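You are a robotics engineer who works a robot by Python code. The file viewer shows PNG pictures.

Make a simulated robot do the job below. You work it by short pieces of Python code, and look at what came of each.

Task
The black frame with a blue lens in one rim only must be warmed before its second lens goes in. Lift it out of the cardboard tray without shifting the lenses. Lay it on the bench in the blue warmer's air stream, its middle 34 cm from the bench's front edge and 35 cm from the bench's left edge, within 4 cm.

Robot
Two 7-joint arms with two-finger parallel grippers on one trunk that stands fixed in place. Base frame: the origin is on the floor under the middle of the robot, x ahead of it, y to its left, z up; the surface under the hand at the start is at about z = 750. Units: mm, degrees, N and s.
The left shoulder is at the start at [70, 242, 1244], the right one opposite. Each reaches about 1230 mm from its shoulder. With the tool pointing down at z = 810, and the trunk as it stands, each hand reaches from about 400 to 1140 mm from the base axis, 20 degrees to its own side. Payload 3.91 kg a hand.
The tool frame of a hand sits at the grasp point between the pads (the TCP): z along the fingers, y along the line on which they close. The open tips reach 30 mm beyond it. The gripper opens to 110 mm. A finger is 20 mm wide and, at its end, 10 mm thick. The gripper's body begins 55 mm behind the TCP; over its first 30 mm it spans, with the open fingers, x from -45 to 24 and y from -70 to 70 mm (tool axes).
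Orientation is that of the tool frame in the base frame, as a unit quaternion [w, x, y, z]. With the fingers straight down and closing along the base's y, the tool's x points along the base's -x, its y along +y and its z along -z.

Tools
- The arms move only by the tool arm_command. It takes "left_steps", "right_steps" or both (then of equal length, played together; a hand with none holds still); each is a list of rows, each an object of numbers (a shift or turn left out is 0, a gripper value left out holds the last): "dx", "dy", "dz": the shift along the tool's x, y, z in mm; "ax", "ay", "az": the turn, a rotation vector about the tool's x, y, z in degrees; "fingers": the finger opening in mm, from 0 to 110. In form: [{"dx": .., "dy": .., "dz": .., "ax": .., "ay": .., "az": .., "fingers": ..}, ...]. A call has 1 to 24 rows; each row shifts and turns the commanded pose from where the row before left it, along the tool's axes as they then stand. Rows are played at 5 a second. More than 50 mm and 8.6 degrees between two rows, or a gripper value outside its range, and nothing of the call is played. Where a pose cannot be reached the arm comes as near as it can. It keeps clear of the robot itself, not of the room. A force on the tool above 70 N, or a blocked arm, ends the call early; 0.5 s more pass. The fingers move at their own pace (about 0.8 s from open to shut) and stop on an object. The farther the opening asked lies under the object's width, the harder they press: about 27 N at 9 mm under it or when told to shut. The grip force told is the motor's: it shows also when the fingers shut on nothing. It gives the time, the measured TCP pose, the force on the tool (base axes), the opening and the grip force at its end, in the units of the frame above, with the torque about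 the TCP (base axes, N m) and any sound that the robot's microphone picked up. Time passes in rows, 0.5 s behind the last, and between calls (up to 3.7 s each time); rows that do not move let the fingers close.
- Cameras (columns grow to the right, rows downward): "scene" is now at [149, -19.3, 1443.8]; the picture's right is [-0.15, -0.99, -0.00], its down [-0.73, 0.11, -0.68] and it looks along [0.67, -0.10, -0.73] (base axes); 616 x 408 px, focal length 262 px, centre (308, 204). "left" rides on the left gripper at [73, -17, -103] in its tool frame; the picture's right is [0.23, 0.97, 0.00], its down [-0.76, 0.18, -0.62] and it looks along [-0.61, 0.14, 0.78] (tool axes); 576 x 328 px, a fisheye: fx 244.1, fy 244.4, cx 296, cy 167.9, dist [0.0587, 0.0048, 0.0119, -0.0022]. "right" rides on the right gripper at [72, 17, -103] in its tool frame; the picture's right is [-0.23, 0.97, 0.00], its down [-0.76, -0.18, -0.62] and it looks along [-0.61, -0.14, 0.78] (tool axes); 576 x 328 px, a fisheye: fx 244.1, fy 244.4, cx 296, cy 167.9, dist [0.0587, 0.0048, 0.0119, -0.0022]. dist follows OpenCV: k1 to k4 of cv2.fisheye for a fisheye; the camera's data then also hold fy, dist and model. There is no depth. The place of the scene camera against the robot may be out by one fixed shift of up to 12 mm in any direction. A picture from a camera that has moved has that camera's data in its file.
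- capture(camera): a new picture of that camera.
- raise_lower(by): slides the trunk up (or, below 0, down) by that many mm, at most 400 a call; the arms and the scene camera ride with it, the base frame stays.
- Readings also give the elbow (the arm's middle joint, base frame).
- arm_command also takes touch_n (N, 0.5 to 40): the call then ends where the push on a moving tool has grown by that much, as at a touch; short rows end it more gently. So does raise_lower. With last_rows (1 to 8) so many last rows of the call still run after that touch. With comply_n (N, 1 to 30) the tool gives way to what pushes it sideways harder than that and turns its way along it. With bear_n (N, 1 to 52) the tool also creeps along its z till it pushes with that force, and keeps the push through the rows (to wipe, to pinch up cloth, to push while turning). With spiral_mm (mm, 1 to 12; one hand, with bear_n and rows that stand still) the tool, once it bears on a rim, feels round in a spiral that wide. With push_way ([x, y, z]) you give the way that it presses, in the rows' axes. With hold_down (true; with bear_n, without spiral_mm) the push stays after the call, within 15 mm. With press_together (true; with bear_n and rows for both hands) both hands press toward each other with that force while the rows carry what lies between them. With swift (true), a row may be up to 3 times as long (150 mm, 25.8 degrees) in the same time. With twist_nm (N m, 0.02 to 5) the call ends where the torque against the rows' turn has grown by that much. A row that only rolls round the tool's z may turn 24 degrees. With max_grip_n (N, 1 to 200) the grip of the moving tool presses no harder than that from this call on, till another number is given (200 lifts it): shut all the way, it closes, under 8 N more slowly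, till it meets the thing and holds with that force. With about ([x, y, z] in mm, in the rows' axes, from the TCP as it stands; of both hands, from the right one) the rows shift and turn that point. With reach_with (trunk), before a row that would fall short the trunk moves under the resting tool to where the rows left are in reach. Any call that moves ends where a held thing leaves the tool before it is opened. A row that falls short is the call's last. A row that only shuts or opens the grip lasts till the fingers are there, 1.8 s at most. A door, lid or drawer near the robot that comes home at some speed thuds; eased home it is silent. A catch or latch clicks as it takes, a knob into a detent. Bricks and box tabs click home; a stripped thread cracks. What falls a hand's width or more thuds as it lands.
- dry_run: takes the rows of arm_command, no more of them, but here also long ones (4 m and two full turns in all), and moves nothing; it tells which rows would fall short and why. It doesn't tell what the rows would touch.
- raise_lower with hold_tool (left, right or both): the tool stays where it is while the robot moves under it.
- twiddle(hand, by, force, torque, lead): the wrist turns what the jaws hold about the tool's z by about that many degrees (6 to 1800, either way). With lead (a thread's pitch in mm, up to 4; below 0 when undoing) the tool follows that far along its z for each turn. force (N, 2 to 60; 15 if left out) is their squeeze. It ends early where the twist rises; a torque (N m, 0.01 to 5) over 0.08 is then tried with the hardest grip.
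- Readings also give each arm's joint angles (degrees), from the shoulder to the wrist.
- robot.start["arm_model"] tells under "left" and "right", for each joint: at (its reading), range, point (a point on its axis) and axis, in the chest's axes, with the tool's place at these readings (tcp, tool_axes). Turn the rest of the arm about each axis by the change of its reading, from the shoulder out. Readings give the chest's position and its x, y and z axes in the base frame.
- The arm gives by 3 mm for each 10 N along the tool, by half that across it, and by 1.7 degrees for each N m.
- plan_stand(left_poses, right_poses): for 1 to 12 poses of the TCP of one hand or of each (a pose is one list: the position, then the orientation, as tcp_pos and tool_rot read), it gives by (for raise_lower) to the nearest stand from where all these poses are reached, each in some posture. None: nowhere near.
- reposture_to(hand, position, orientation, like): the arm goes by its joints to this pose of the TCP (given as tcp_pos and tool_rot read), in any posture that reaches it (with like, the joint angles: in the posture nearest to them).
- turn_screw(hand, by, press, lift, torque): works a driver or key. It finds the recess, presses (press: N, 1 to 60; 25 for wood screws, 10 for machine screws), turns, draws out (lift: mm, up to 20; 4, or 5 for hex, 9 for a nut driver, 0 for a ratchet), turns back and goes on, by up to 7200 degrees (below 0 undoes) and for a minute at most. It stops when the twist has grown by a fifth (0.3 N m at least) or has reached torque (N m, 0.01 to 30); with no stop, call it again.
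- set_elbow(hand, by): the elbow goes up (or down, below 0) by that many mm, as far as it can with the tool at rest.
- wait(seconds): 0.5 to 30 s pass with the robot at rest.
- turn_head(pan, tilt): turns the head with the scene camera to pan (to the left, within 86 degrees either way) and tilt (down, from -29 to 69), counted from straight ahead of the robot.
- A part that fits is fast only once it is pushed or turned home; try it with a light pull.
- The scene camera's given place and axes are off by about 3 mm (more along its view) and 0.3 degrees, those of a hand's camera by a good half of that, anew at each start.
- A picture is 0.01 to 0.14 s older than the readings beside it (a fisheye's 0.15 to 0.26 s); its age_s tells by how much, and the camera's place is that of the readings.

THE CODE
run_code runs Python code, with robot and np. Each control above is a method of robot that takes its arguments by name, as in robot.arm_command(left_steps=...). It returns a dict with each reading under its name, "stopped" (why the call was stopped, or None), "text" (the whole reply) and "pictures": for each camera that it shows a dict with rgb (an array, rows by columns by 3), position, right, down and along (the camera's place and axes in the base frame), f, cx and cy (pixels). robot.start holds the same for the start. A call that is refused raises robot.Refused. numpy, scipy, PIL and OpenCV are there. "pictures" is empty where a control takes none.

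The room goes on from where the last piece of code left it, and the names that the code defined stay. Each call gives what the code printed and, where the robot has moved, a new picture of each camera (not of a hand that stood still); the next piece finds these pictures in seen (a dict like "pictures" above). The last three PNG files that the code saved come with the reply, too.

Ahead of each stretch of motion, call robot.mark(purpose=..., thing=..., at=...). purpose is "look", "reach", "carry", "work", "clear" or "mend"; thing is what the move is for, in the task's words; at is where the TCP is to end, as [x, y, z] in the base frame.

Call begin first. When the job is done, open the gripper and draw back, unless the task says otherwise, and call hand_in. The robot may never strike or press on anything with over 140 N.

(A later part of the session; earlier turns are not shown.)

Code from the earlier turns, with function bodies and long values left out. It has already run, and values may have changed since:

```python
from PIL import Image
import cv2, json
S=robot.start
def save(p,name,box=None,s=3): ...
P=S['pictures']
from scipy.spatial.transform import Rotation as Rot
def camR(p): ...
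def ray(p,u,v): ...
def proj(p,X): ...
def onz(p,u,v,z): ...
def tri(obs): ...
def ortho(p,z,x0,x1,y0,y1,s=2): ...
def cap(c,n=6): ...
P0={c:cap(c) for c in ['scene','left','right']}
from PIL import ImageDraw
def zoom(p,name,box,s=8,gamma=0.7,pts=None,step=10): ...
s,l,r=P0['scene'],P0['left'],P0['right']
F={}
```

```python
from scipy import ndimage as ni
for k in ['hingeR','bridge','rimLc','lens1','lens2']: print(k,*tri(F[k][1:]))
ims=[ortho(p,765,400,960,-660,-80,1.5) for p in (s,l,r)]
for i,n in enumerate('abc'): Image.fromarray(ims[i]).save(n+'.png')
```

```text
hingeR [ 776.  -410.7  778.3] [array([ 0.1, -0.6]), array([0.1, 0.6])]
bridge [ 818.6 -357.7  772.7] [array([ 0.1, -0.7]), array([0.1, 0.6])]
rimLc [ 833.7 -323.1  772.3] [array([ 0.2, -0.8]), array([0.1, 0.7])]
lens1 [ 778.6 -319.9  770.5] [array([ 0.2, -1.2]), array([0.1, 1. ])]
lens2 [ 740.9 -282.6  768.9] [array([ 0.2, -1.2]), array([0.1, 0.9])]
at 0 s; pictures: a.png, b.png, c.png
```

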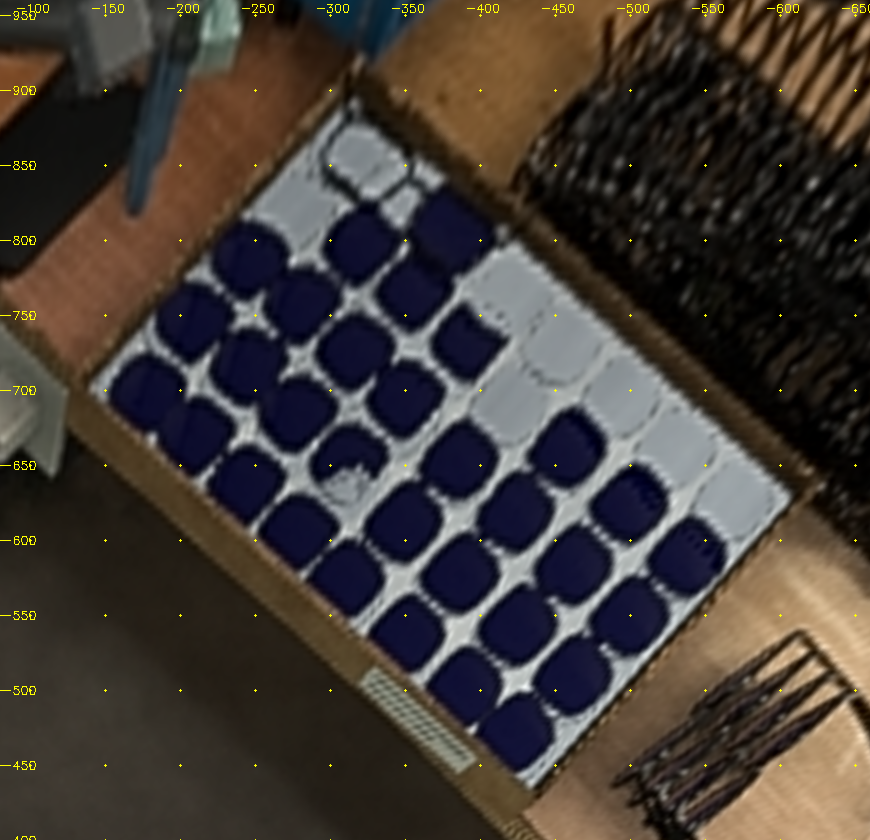

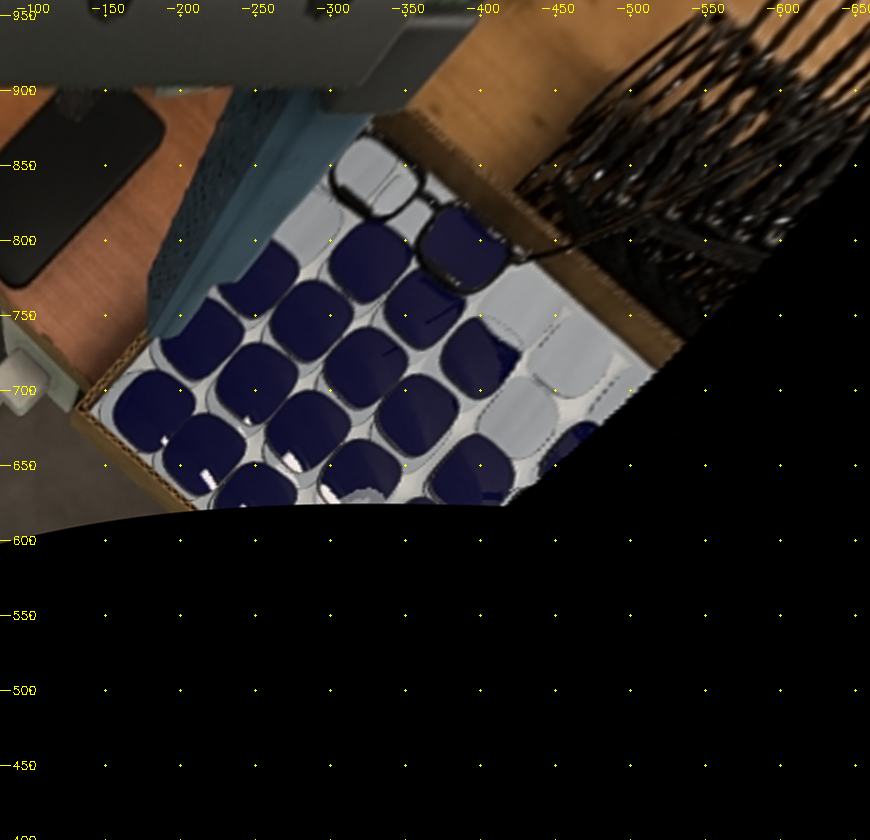

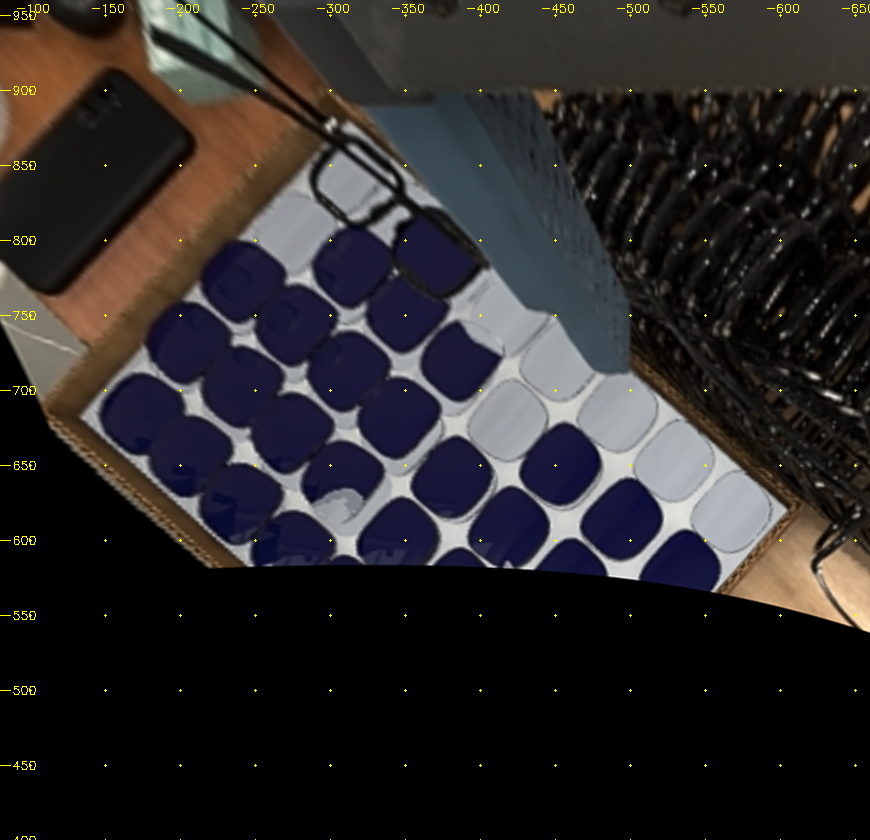

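```python
from scipy.optimize import least_squares
def orth0(p,z,x0,x1,y0,y1,sc=2):
    xs=np.arange(x1,x0,-1/sc); ys=np.arange(y1,y0,-1/sc)
    Y,X=np.meshgrid(ys,xs); uv=proj(p,np.stack([X,Y,np.full_like(X,z)],-1)).astype(np.float32)
    return cv2.remap(p['rgb'],uv[...,0],uv[...,1],cv2.INTER_CUBIC),X,Y
# local patch matching of the ortho views on the lens plane
def match(pa,pb,cx,cy,z=771,h=30,m=20):
    A,_,_=orth0(pa,z,cx-h,cx+h,cy-h,cy+h);B,_,_=orth0(pb,z,cx-h-m,cx+h+m,cy-h-m,cy+h+m)
    g=lambda a: cv2.GaussianBlur(a[...,1].astype(np.float32),(0,0),3)
    R=cv2.matchTemplate(g(B),g(A),cv2.TM_CCOEFF_NORMED); _,mx,_,loc=cv2.minMaxLoc(R)
    return np.array([cx-(loc[1]/2-m),cy-(loc[0]/2-m),z]),mx
obs=[]
for c in [(750,-310),(715,-285),(690,-250),(680,-215),(715,-350),(690,-310),(680,-380),(745,-270),(640,-420),(640,-470),(620,-510),(630,-360),(640,-250),(740,-230)]:
    X=np.array([*c,771.]); o=[(2,*proj(r,X))]
    for i,p in ((0,s),(1,l)):
        Y,mx=match(r,p,*c); print(c,i,Y-X,round(mx,2),end=' | ')
        if mx>0.8: o.append((i,*proj(p,Y)))
    print(); obs.append(o)
```

```text
(750, -310) 0 [12.   3.5  0. ] 0.88 | (750, -310) 1 [ 3.5 -0.5  0. ] 0.94 | 
(715, -285) 0 [11.  4.  0.] 0.89 | (715, -285) 1 [3. 0. 0.] 0.93 | 
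(690, -250) 0 [10.5  4.5  0. ] 0.92 | (690, -250) 1 [2.5 1.  0. ] 0.93 | 
(680, -215) 0 [11.5  6.   0. ] 0.93 | (680, -215) 1 [3. 2. 0.] 0.93 | 
(715, -350) 0 [10.5  2.5  0. ] 0.91 | (715, -350) 1 [ 3. -2.  0.] 0.97 | 
(690, -310) 0 [11.   3.5  0. ] 0.93 | (690, -310) 1 [ 2.5 -1.   0. ] 0.97 | 
(680, -380) 0 [10.  3.  0.] 0.95 | (680, -380) 1 [ 2.5 -2.5  0. ] 0.97 | 
(745, -270) 0 [12.5  4.5  0. ] 0.92 | (745, -270) 1 [3.5 1.  0. ] 0.94 | 
(640, -420) 0 [7.5 2.  0. ] 0.94 | (640, -420) 1 [ 1. -3.  0.] 0.86 | 
(640, -470) 0 [7. 2. 0.] 0.98 | (640, -470) 1 [-20.   -5.5   0. ] 0.16 | 
(620, -510) 0 [7.  1.5 0. ] 0.98 | (620, -510) 1 [-20.  20.   0.] 0.29 | 
(630, -360) 0 [8.5 3.  0. ] 0.95 | (630, -360) 1 [ 1.5 -1.5  0. ] 0.7 | 
(640, -250) 0 [10.   5.5  0. ] 0.91 | (640, -250) 1 [3. 1. 0.] 0.8 | 
(740, -230) 0 [12.5  4.5  0. ] 0.92 | (740, -230) 1 [3.  0.5 0. ] 0.86 |
at 0 s; pictures: none, as the robot has not moved
```

```python
def q2R(q): return Rot.from_quat([q[1],q[2],q[3],q[0]]).as_matrix()
def R2q(R):
    q=Rot.from_matrix(R).as_quat(); return [q[3],q[0],q[1],q[2]]
def adj(p,x):
    q=dict(p); q['position']=p['position']+x[:3]; R=Rot.from_rotvec(np.radians(x[3:6])).as_matrix()
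    for k in('right','down','along'): q[k]=R@p[k]
    return q
tips=[]
for h in('left','right'):
    for sg in(1,-1): tips.append(np.array(S[h+'_tcp_pos'])+q2R(S[h+'_tool_rot'])@[0,sg*60,30])
print(proj(s,np.array(tips)))
cams=[s,l,r]
idx=lambda p: [i for i in range(3) if cams[i] is p][0]
obs2=[o for o in obs if len(o)>1]+[[(idx(p),u,v) for p,u,v in F[k]] for k in ['tipR','tipL','bridge','plug']]
def res(x):
    C=[adj(c,x[6*i:6*i+6]) for i,c in enumerate(cams)]; out=[]
    for o in obs2:
        oo=[(C[i],u,v) for i,u,v in o]; X,_=tri(oo)
        for p,u,v in oo: out+=list((proj(p,X)-[u,v])/0.5)
    out+=list(x/np.array([7,7,7,.3,.3,.3]+[2,2,2,.2,.2,.2]*2)); return np.array(out)
sol=least_squares(res,np.zeros(18)); print(np.round(sol.x,2).tolist(),sol.cost)
xs_=sol.x[:6]
s2,l2,r2=[adj(c,sol.x[6*i:6*i+6]) for i,c in enumerate(cams)]
C2=[s2,l2,r2]
G={}
for k,o in F.items():
    X,e=tri([(C2[idx(p)],u,v) for p,u,v in o]); G[k]=X; print(k,X,e)
zoom(s2,'a.png',(250,160,340,240),10,pts=tips); zoom(s2,'b.png',(450,120,540,200),10,pts=tips)
for z in(750,760,765,770):
    print(z,'corner',onz(s2,256.3,182,z),'back',onz(s2,353.5,106.5,z),'front',onz(s2,605,378,z),onz(s2,300,205.5,z),'L',onz(l2,239,80,z),onz(l2,340,213,z),'R',onz(r2,560,86,z))
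zoom(r2,'c.png',(490,60,576,200),8)
```

```text
[[281.5 198.9]
 [322.8 194.5]
 [468.2 178.1]
 [507.1 174. ]]
[-2.43, -3.51, -2.71, -0.2, 0.23, 0.17, -0.03, 0.24, -0.96, 0.04, -0.01, 0.01, 0.22, 0.05, 1.18, 0.13, -0.07, -0.14] 5.272195008568327
hingeR [ 777.7 -408.9  778.8] [array([0.4, 0.5]), array([0.2, 0.9]), array([0.5, 0.3])]
hingeL [ 870.3 -309.9  780.5] [array([0.1, 1. ]), array([0.5, 2. ])]
tipR [ 753.8 -379.   922.4] [array([-0., -0.]), array([-0. , -0.1])]
tipL [ 837.6 -283.8  916.4] [array([ 0. , -0.2]), array([-0.1, -0.3])]
bridge [ 819.8 -356.6  773.1] [array([0.1, 0.2]), array([0.1, 0.5]), array([0.1, 0. ])]
rimLc [ 834.7 -322.2  772.6] [array([0., 0.]), array([0. , 0.2]), array([-0. , -0.1])]
lens1 [ 780.  -318.9  772. ] [array([0. , 0.6]), array([-0.4,  0.5]), array([0.3, 0.8])]
lens2 [ 742.4 -280.8  770.4] [array([0.3, 0.6]), array([0.2, 0.7]), array([0.5, 0.7])]
trayFLtop [ 680.5 -128.5  787.1] [array([-0.4,  0.1]), array([-1.3, -0.3])]
phone1 [812.  -43.2 767.5] [array([-0.1, -0.1]), array([-0.3, -0.4])]
plug [784.6 -65.  768.8] [array([-0.1, -0. ]), array([-0.2, -0.2])]
spot [ 818.3 -334.2  851.4] [array([-1.5, -5.3]), array([  0.5, -14.9])]
750 corner [919.   66.1 750. ] back [1454.8 -466.9  750. ] front [ 158.2 -694.4  750. ] [772.  -86.6 750. ] L [ 708.6 -143.2  750. ] [912.   59.8 750. ] R [ 740.1 -110.8  750. ]
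760 corner [907.9  64.8 760. ] back [1435.9 -460.5  760. ] front [ 158.  -684.7  760. ] [762.9 -85.7 760. ] L [ 704.9 -141.6  760. ] [901.4  54.4 760. ] R [ 734.6 -125.1  760. ]
765 corner [902.3  64.2 765. ] back [1426.4 -457.3  765. ] front [ 157.9 -679.8  765. ] [758.4 -85.2 765. ] L [ 703.1 -140.8  765. ] [896.1  51.8 765. ] R [ 731.9 -132.2  765. ]
770 corner [896.7  63.5 770. ] back [1416.9 -454.1  770. ] front [ 157.8 -675.   770. ] [753.9 -84.7 770. ] L [ 701.3 -140.   770. ] [890.8  49.1 770. ] R [ 729.2 -139.3  770. ]
at 0 s; pictures: a.png, b.png, c.png
```

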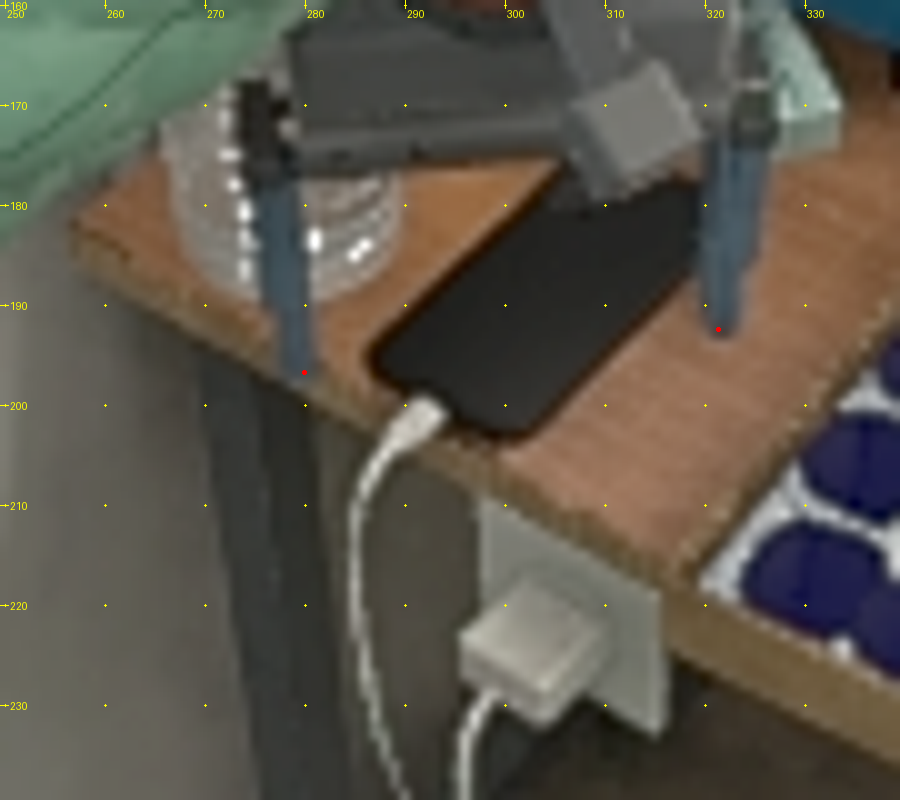

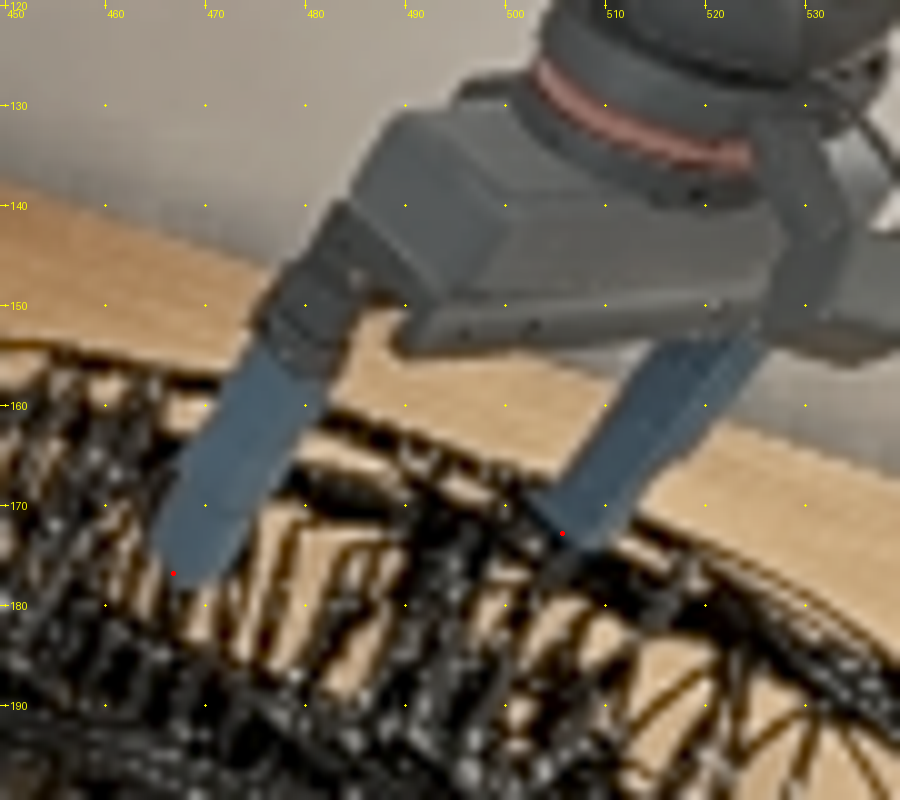

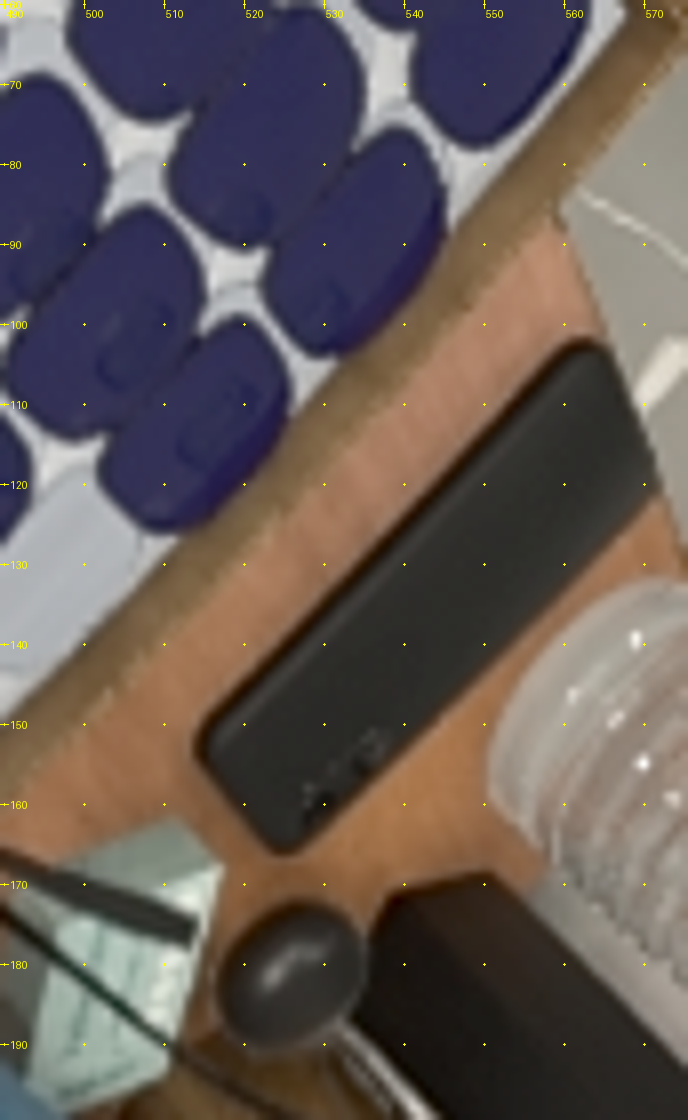

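```python
O=np.array([905.,62.,0]); U=np.array([-1,-1,0])/np.sqrt(2); V=np.array([1,-1,0])/np.sqrt(2); Z=np.array([0,0,1.])
BR=np.array([U,V,Z]).T
def b2w(b): return np.asarray(b,float)@BR.T+O
def w2b(X): return (np.asarray(X,float)-O)@BR
def orthob(p,z,u0,u1,v0,v1,sc=3,gamma=0.7,pts=None):
    uu,vv=np.meshgrid(np.arange(u0,u1,1/sc),np.arange(v1,v0,-1/sc))
    uv=proj(p,b2w(np.stack([uu,vv,np.full_like(uu,z)],-1))).astype(np.float32)
    a=(255*(p['rgb']/255.)**gamma).astype(np.uint8)
    im=cv2.remap(a,uv[...,0],uv[...,1],cv2.INTER_CUBIC).copy()
    for v in range(int(np.ceil(v0/20))*20,v1,20):
        rr=int((v1-v)*sc); cv2.putText(im,str(v),(2,rr+4),0,0.4,(255,255,0),1)
        for u in range(int(np.ceil(u0/20))*20,u1,20): cv2.circle(im,(int((u-u0)*sc),rr),1,(255,255,0),-1)
    for u in range(int(np.ceil(u0/20))*20,u1,20): cv2.putText(im,str(u),(int((u-u0)*sc)-12,12),0,0.4,(255,255,0),1)
    cv2.circle(im,(int((350-u0)*sc),int((v1-340)*sc)),int(40*sc),(0,255,0),1)
    cv2.circle(im,(int((350-u0)*sc),int((v1-340)*sc)),3,(0,255,0),-1)
    if pts is not None:
        for q in pts: cv2.circle(im,(int((q[0]-u0)*sc),int((v1-q[1])*sc)),2,(255,0,0),-1)
    return im
for k in G: print(k,w2b(G[k]))
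for p,n in zip(C2,'abc'): Image.fromarray(orthob(p,762,180,520,160,520)).save(n+'.png')
```

```text
hingeR [423.  243.  778.8]
hingeL [287.6 238.4 780.5]
tipR [418.7 204.9 922.4]
tipL [292.2 196.9 916.4]
bridge [356.2 235.8 773.1]
rimLc [321.4 221.9 772.6]
lens1 [357.7 180.9 772. ]
lens2 [357.4 127.4 770.4]
trayFLtop [293.4 -24.  787.1]
phone1 [140.1   8.6 767.5]
plug [174.9   4.7 768.8]
spot [341.5 218.9 851.4]
at 0 s; pictures: a.png, b.png, c.png
```

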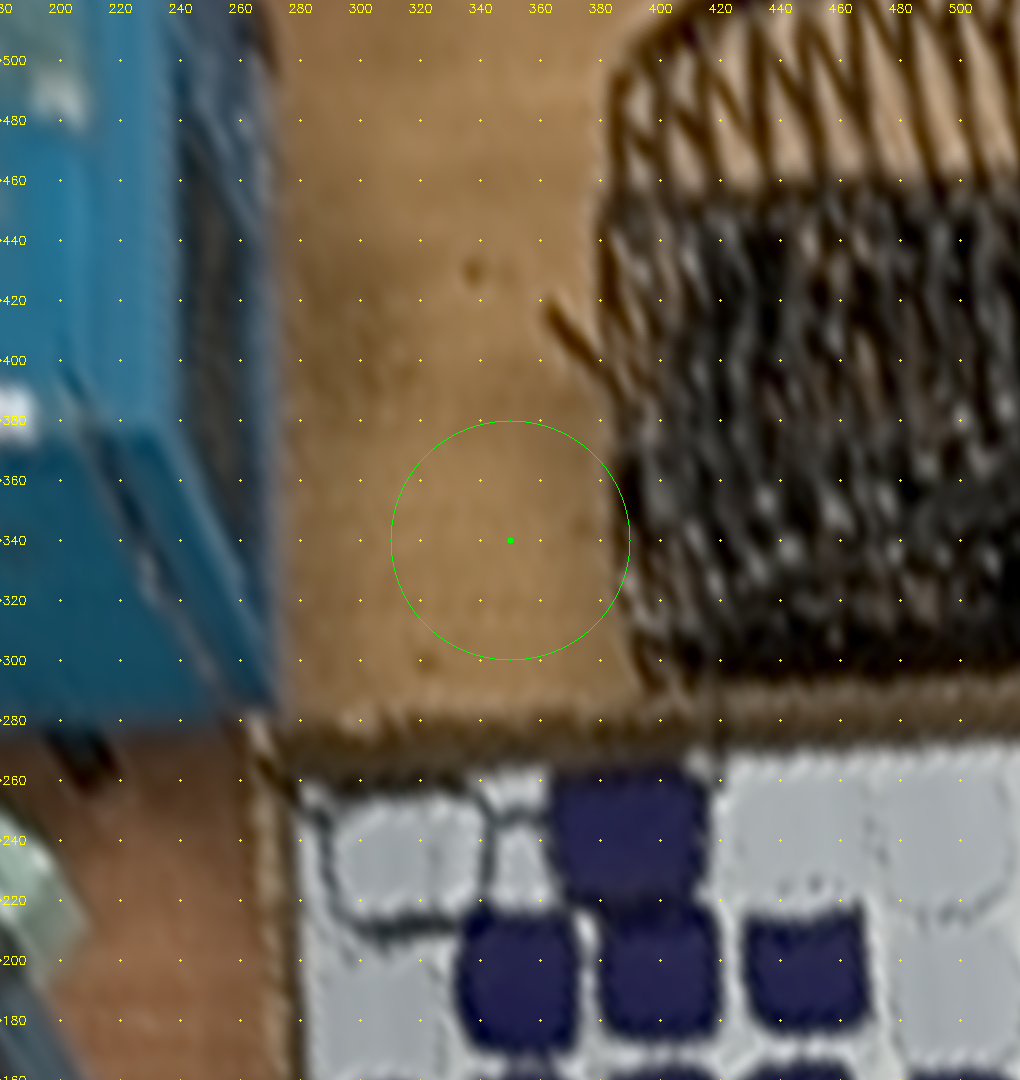

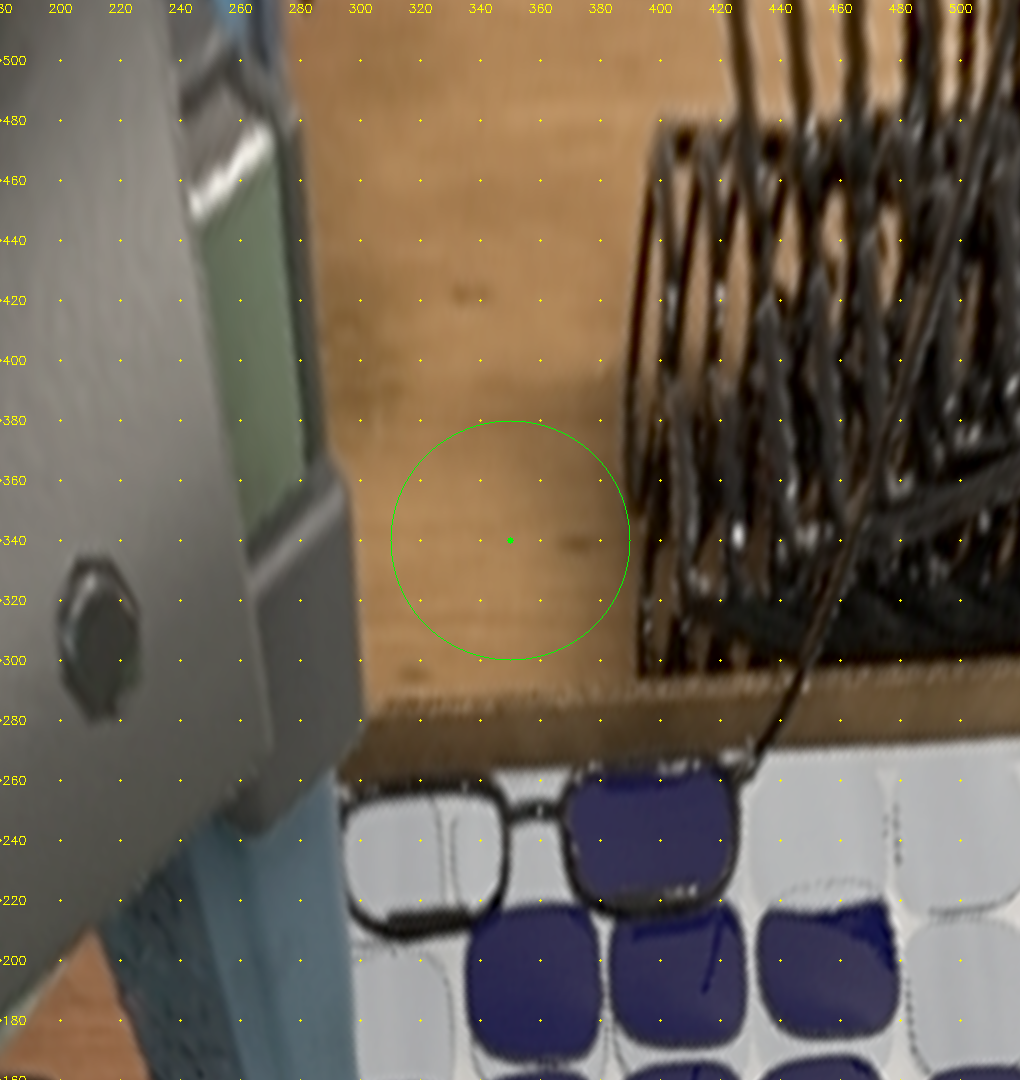

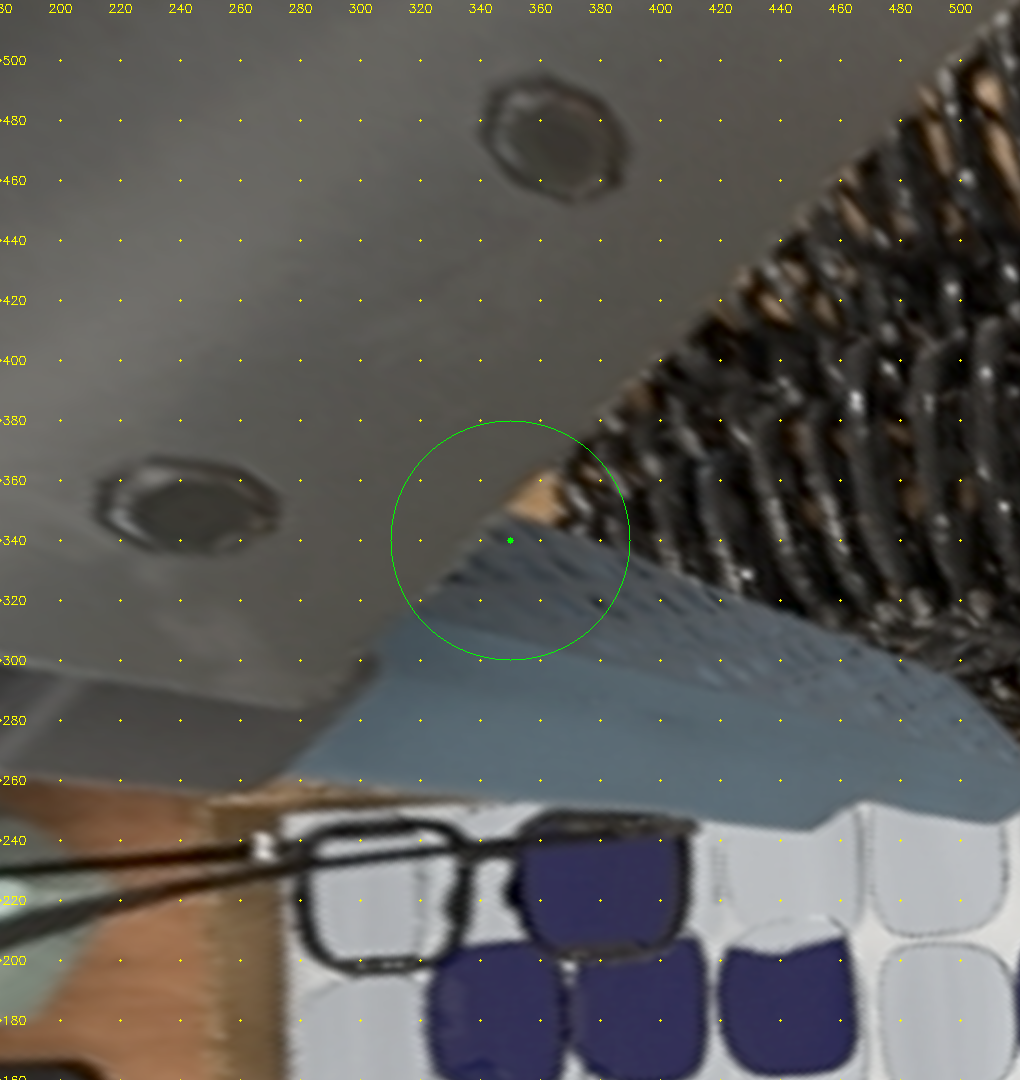

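```python
Lc=np.array([(63.5,109.5),(56,110.7),(50,113.2),(40,118),(30,124.5),(20,132),(10,140.5),(2,148)])
tt=np.linspace(0,len(Lc)-1,300); Li=np.c_[np.interp(tt,range(len(Lc)),Lc[:,0]),np.interp(tt,range(len(Lc)),Lc[:,1])]
for uv in [(445,138),(455,144.3),(465,151),(470,154.5),(480,161),(490,167),(500,171.5),(507,174),(514,176.5)]:
    best=min(((np.abs(np.array(e)).sum(),tuple(X)) for X,e in (tri([(r2,*uv),(l2,*q)]) for q in Li)))
    d=ray(r2,*uv); Xu=r2['position']+d*(422-w2b(r2['position'])[0])/(d@U)
    print(uv,round(best[0],1),w2b(best[1]),w2b(Xu))
print('spots',w2b(tri([(s2,370,174),(l2,105,164.5)])[0]),tri([(s2,370,174),(l2,105,164.5)])[1],w2b(tri([(s2,387.3,159),(l2,74.5,185.5)])[0]),tri([(s2,387.3,159),(l2,74.5,185.5)])[1])
print('warmer top far right',w2b(tri([(s2,384.5,129.5),(l2,67,245)])[0]),tri([(s2,384.5,129.5),(l2,67,245)])[1])
def Ryaw(a): return Rot.from_euler('z',a,degrees=True).as_matrix()@np.diag([-1,1,-1.])
pg=b2w([421,230,892]); pp=b2w([335,420,885])
print(pg,pp)
print(robot.plan_stand(right_poses=[list(pg)+R2q(Ryaw(-43)),list(pp)+R2q(Ryaw(45)),list(pp+[0,0,130])+R2q(Ryaw(45))])['text'])
```

```text
(445, 138) 0.0 [431.1 239.1 807.9] [422.  239.9 798.7]
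(455, 144.3) 0.0 [431.7 234.  831.6] [422.  234.7 822.6]
(465, 151) 0.0 [430.7 229.7 852.2] [422.  230.2 844.8]
(470, 154.5) 0.0 [430.  227.7 861.9] [422.  228.1 855.4]
(480, 161) 0.1 [428.  223.5 879.3] [422.  223.7 874.7]
(490, 167) 0.0 [425.5 219.  894.4] [422.  219.1 892. ]
(500, 171.5) 5.0 [421.7 212.3 904. ] [422.  213.5 906.6]
(507, 174) 10.3 [418.6 206.8 908.8] [422.  209.2 915.6]
(514, 176.5) 15.7 [415.6 201.4 913.5] [422.  205.  924.3]
spots [317.4 320.5 742.9] [array([-0. ,  0.2]), array([-0.2,  0.5])] [336.3 435.9 755.8] [array([0. , 0.2]), array([-0.1,  0.5])]
warmer top far right [274.1 493.  847.8] [array([-0.1, -0.2]), array([-0.1, -0.4])]
[ 769.9 -398.3  892. ] [ 965.1 -471.9  885. ]
by: 0.0
at 0 s; pictures: scene
```

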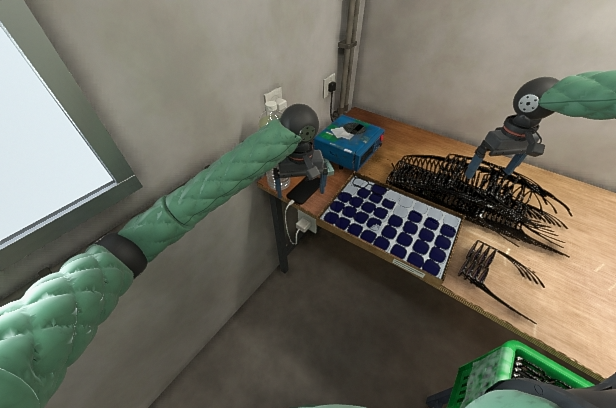

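```python
from scipy.spatial.transform import Slerp
from scipy.interpolate import PchipInterpolator
cur={'p':np.array(S['right_tcp_pos'],float),'R':q2R(S['right_tool_rot'])}
def upd(res):
    global last
    last=res
    cur['p']=np.array(res['right_tcp_pos'],float); cur['R']=q2R(res['right_tool_rot'])
    print('t',res['t'],'stopped',res['stopped'],'bench',w2b(cur['p']),'F',res['right_ft_force'],'T',res['right_wrist_torque'],'open',res['right_opening'],'grip',res['right_grasp_force'],'J',res['right_joint angles'])
    for ln in res['text'].splitlines():
        if 'sound' in ln.lower() or 'heard' in ln.lower(): print(ln)
    return res
def rows_of(poses,fing=None):
    p,R=cur['p'],cur['R']; rows=[]
    for i,(q,Q) in enumerate(poses):
        d=R.T@(q-p); a=np.degrees(Rot.from_matrix(R.T@Q).as_rotvec())
        row=dict(zip(['dx','dy','dz','ax','ay','az'],map(float,[*d,*a])))
        if fing is not None and fing[i] is not None: row['fingers']=float(fing[i])
        rows.append(row); p,R=q,Q
    return rows
def ease(n):
    t=np.arange(1,n+1)/n; return t*t*(3-2*t)
def line(p1,R1,n):
    sl=Slerp([0,1],Rot.from_matrix([cur['R'],R1]))
    return [(cur['p']+(p1-cur['p'])*t,sl(t).as_matrix()) for t in ease(n)]
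def toolR(up_b,yaw=2.):
    z=-BR@np.array(up_b,float); z/=np.linalg.norm(z)
    y=Rot.from_euler('z',yaw,degrees=True).apply(-U); y=y-z*(y@z); y/=np.linalg.norm(y)
    return np.array([np.cross(y,z),y,z]).T
Rg=toolR([-0.18,-0.33,1])
tipw=b2w([419,206,922])
ph=tipw-Rg[:,2]*50
print(w2b(ph),np.round(BR.T@Rg,2).tolist())
n=12
poses=line(ph,Rg,n)
rows=rows_of(poses,np.linspace(110,44,n+1)[1:])
print(robot.dry_run(right_steps=rows)['text'])
for (q,Q),f in zip(poses,np.linspace(110,44,n+1)[1:]): print(w2b(q+Q@[0,f/2+5,30]),w2b(q+Q@[0,-f/2-5,30]))
```

```text
[410.6 190.6 968.8] [[0.03, -0.99, 0.17], [-0.95, 0.02, 0.31], [-0.31, -0.17, -0.94]]
every row is in reach
[620.7 236.3 951. ] [702.9 316.  951.5]
[607.3 235.7 949.5] [688.6 308.3 951.6]
[586.4 233.9 947.4] [667.8 297.6 951.7]
[560.2 230.9 945.1] [641.8 284.8 951.6]
[530.9 227.2 942.7] [612.1 270.6 951.3]
[500.4 222.9 940.6] [580.3 255.8 950.7]
[470.6 218.1 938.8] [548.  241.2 949.9]
[443.2 213.3 937.4] [517.  227.7 948.9]
[419.9 208.6 936.5] [489.  216.1 947.9]
[402.  204.5 936. ] [466.  207.1 946.8]
[391.2 201.5 935.9] [449.8 201.3 945.9]
[389.  200.4 936.1] [442.2 199.3 945.3]
at 0 s; pictures: scene
```

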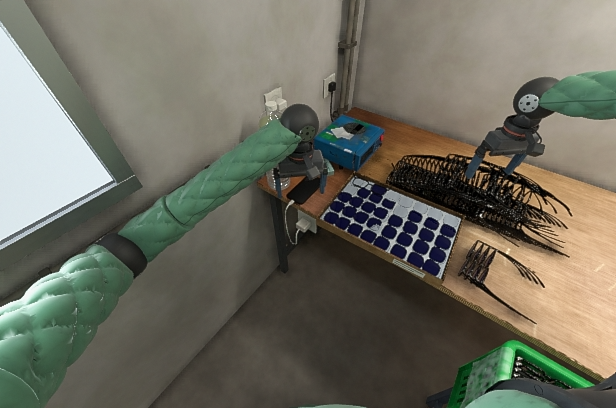

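```python
ph=tipw-Rg[:,2]*58
robot.mark(purpose='reach',thing='black frame with one blue lens',at=[float(x) for x in tipw+Rg[:,2]*14])
rows=rows_of(line(ph,Rg,n),np.linspace(110,44,n+1)[1:])
upd(robot.arm_command(right_steps=rows))
r3=cap('right'); s3=cap('scene')
zoom(r3,'a.png',(130,0,450,260),4,step=20)
```

```text
t 3.6 stopped None bench [411.1 186.4 979.5] F [0.3, 0.9, -0.6] T [0.03, -0.02, 0.02] open 43.8 grip 0.0 J [-54.5, 139.8, 31.7, 110.8, 88.2, -64.8, 105.7]
at 4 s; pictures: scene, right, a.png
```

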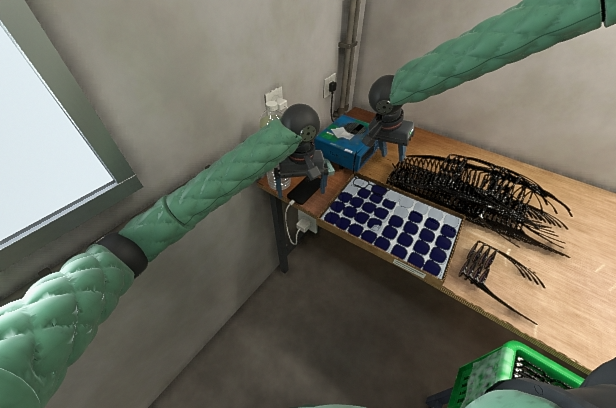

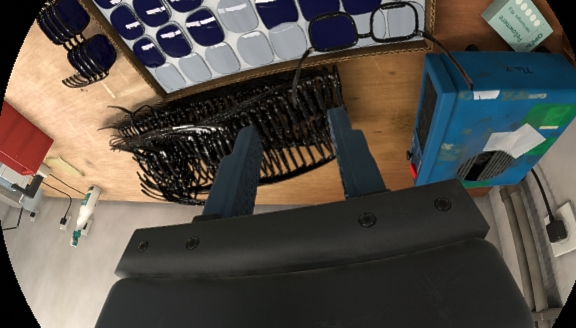

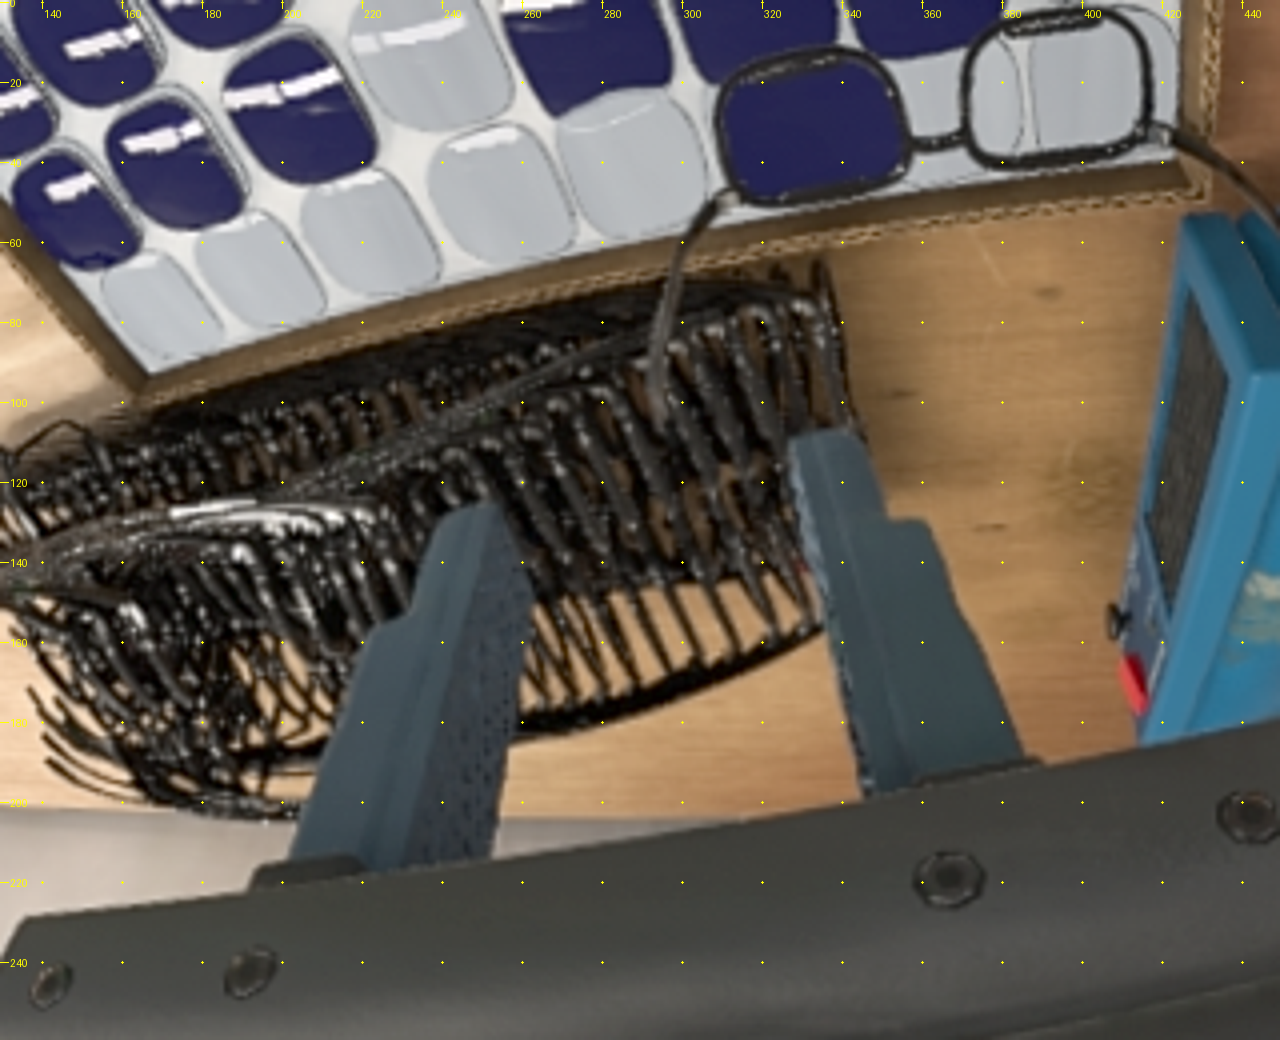

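```python
r3=cap('right',12)
zoom(r3,'a.png',(260,35,340,125),12,gamma=0.6,pts=[b2w(b) for b in [(431.1,239.1,807.9),(431.7,234,831.6),(430.7,229.7,852.2),(428,223.5,879.3),(425.5,219,894.4),(418.7,204.9,922.4)]])
zoom(r3,'b.png',(360,0,490,110),9,gamma=0.6,pts=[G['tipL'],G['hingeL'],G['bridge']])
Image.fromarray(orthob(r3,758,180,520,160,520)).save('c.png')
print(last['text'])
```

```text
t: 3.6
left_tcp_pos: [672.9, -79.6, 936.1]
left_tool_rot: [-0.001, -0.001, 1.0, 0.002]
left_ft_force: [0.0, -0.1, -0.4]
left_wrist_torque: [0.0, 0.02, -0.01]
left_opening: 109.8
left_grasp_force: 0.0
left_joint angles: [52.2, 15.1, -58.3, 106.5, 56.8, -115.7, 73.1]
left_elbow: [501.0, 352.6, 934.9]
right_tcp_pos: [746.1, -360.5, 979.5]
right_tool_rot: [0.113, 0.374, 0.909, -0.142]
right_ft_force: [0.3, 0.9, -0.6]
right_wrist_torque: [0.03, -0.02, 0.02]
right_opening: 43.8
right_grasp_force: 0.0
right_joint angles: [-54.5, 139.8, 31.7, 110.8, 88.2, -64.8, 105.7]
right_elbow: [434.7, -577.3, 1467.3]
right joints allow a turn about the tool's z of: [70.0, -270.0]
trunk travel left (down, up): [-689.0, 251.0]
chest position: [12.5, -3.0, 1243.2]
chest axes: [[1.0, 0.0001, -0.0098], [-0.0001, 1.0, 0.0024], [0.0098, -0.0024, 0.9999]]
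head pan, tilt: [-8.5, 46.7]
at 4 s; pictures: a.png, b.png, c.png
```

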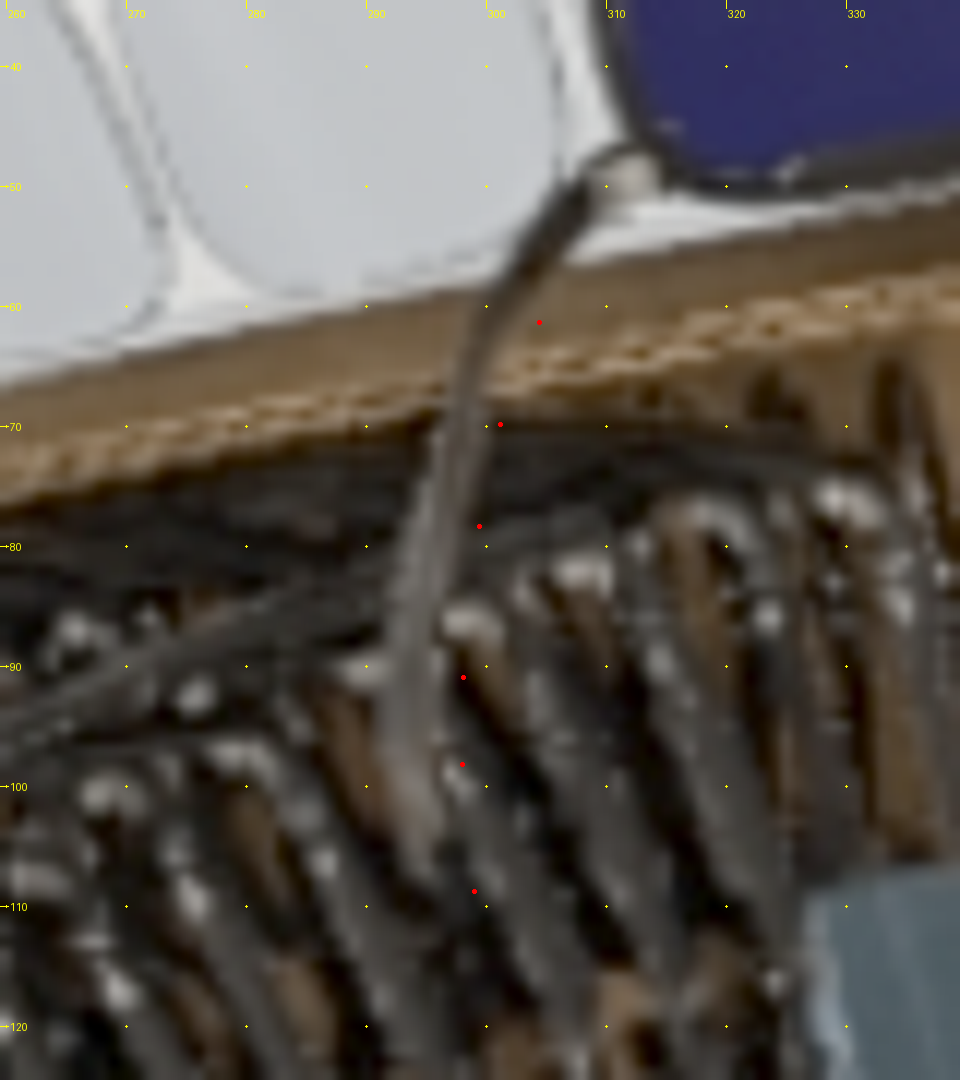

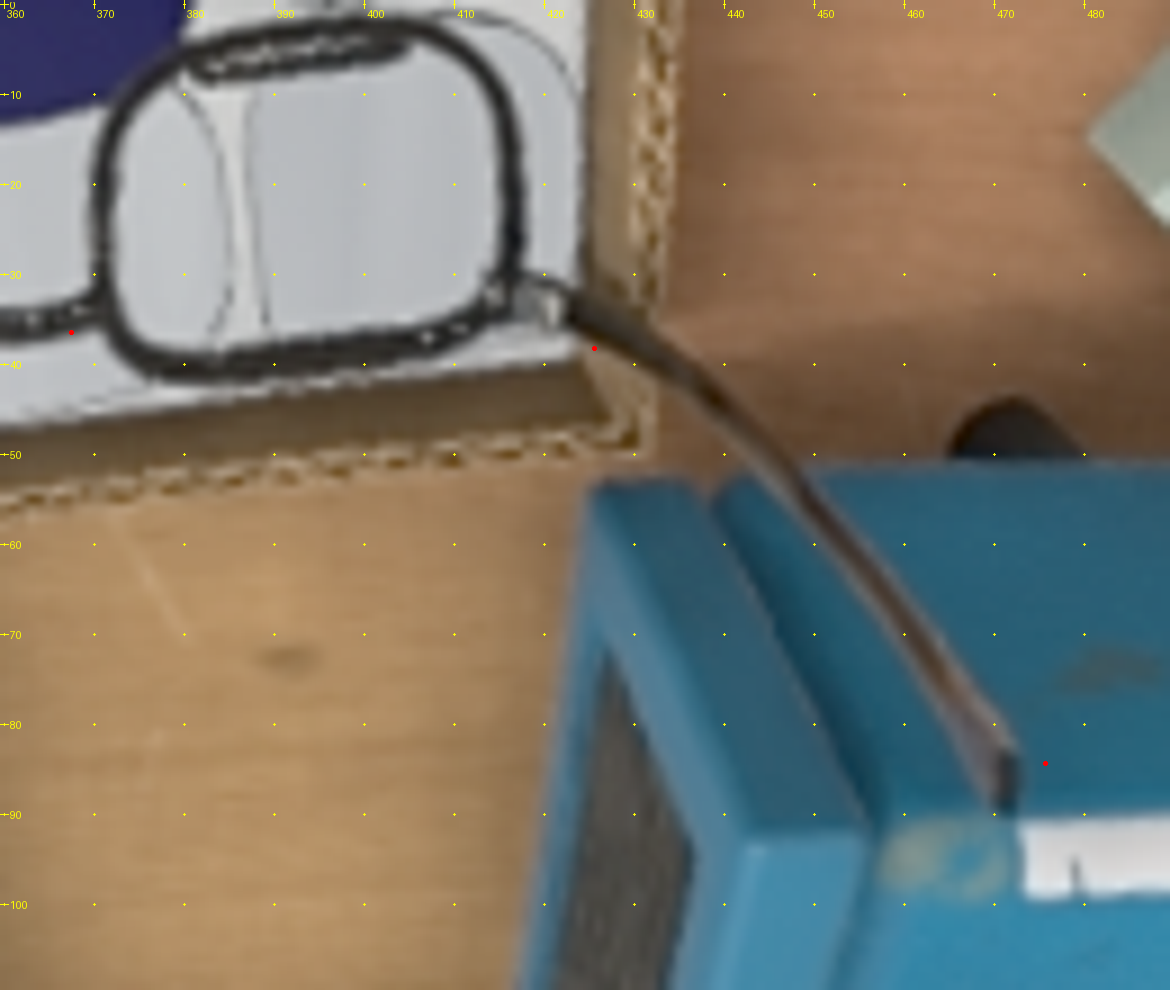

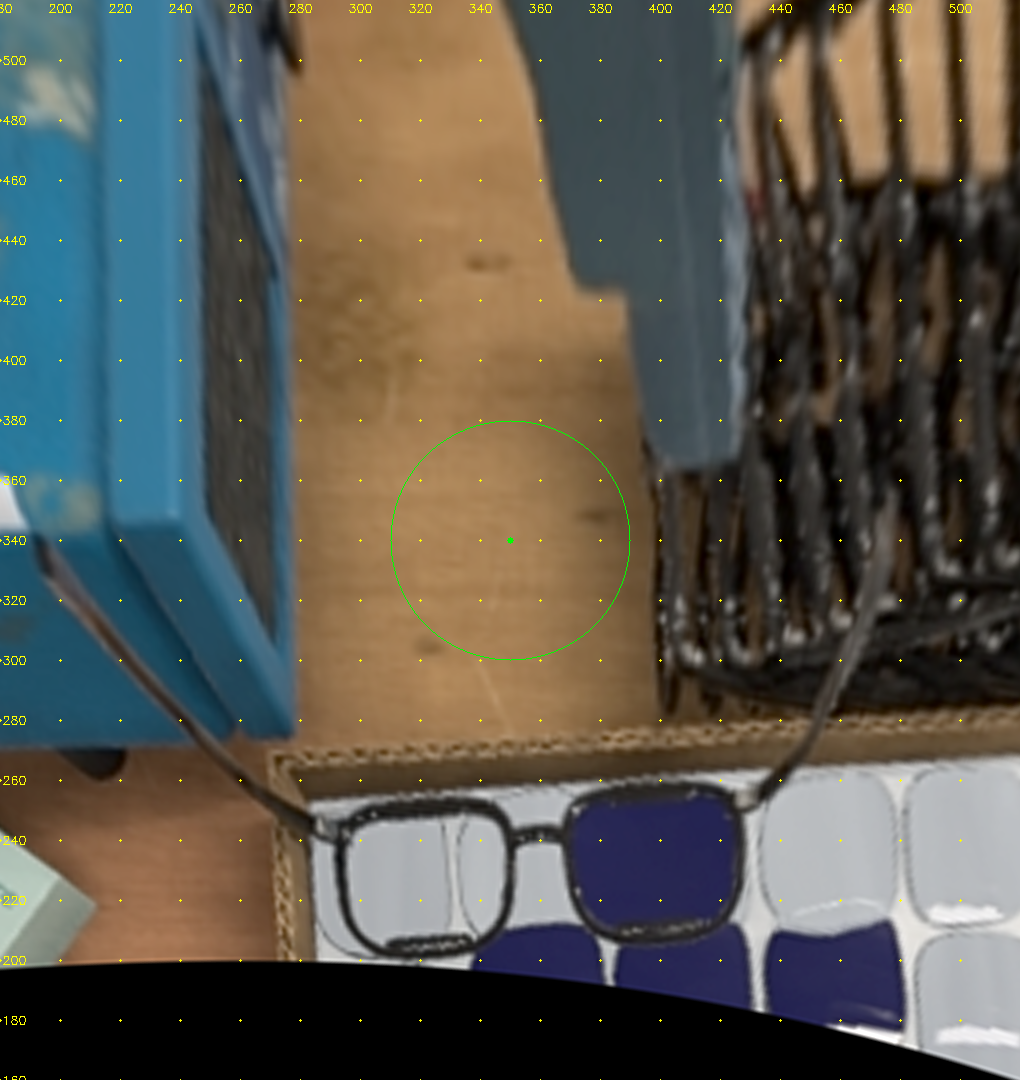

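```python
c=robot.capture(camera='right'); print(c['text']); 
print(cur['R'].T@(r3['position']-cur['p']), np.round(cur['R'].T@camR(r3),3).tolist())
R0=q2R(S['right_tool_rot']); print(R0.T@(r['position']-S['right_tcp_pos']), np.round(R0.T@camR(r),3).tolist())
def fpts(p,R,o): return [p+R@[x,sg*o/2,z] for sg in(1,-1) for x,z in[(10,30),(5,30),(-5,30),(-10,30),(10,10),(-10,10),(10,-10),(-10,-10),(10,-30)]]
zoom(r3,'a.png',(200,90,390,220),6,gamma=0.6,pts=fpts(cur['p'],cur['R'],43.8))
zoom(r,'b.png',(140,80,480,240),4,gamma=0.6,pts=fpts(np.array(S['right_tcp_pos']),R0,110))
zoom(s3,'c.png',(340,110,430,210),10,gamma=0.6)
print(s3['position'],s['position'])
```

```text
taken
[  73.    17.6 -101.3] [[-0.227, -0.763, -0.605], [0.974, -0.178, -0.141], [0.0, -0.621, 0.784]]
[  72.2   17.6 -102.6] [[-0.226, -0.762, -0.607], [0.974, -0.176, -0.141], [0.001, -0.623, 0.782]]
[ 151.3  -16.5 1444.1] [ 149.   -19.3 1443.8]
at 4 s; pictures: a.png, b.png, c.png
```

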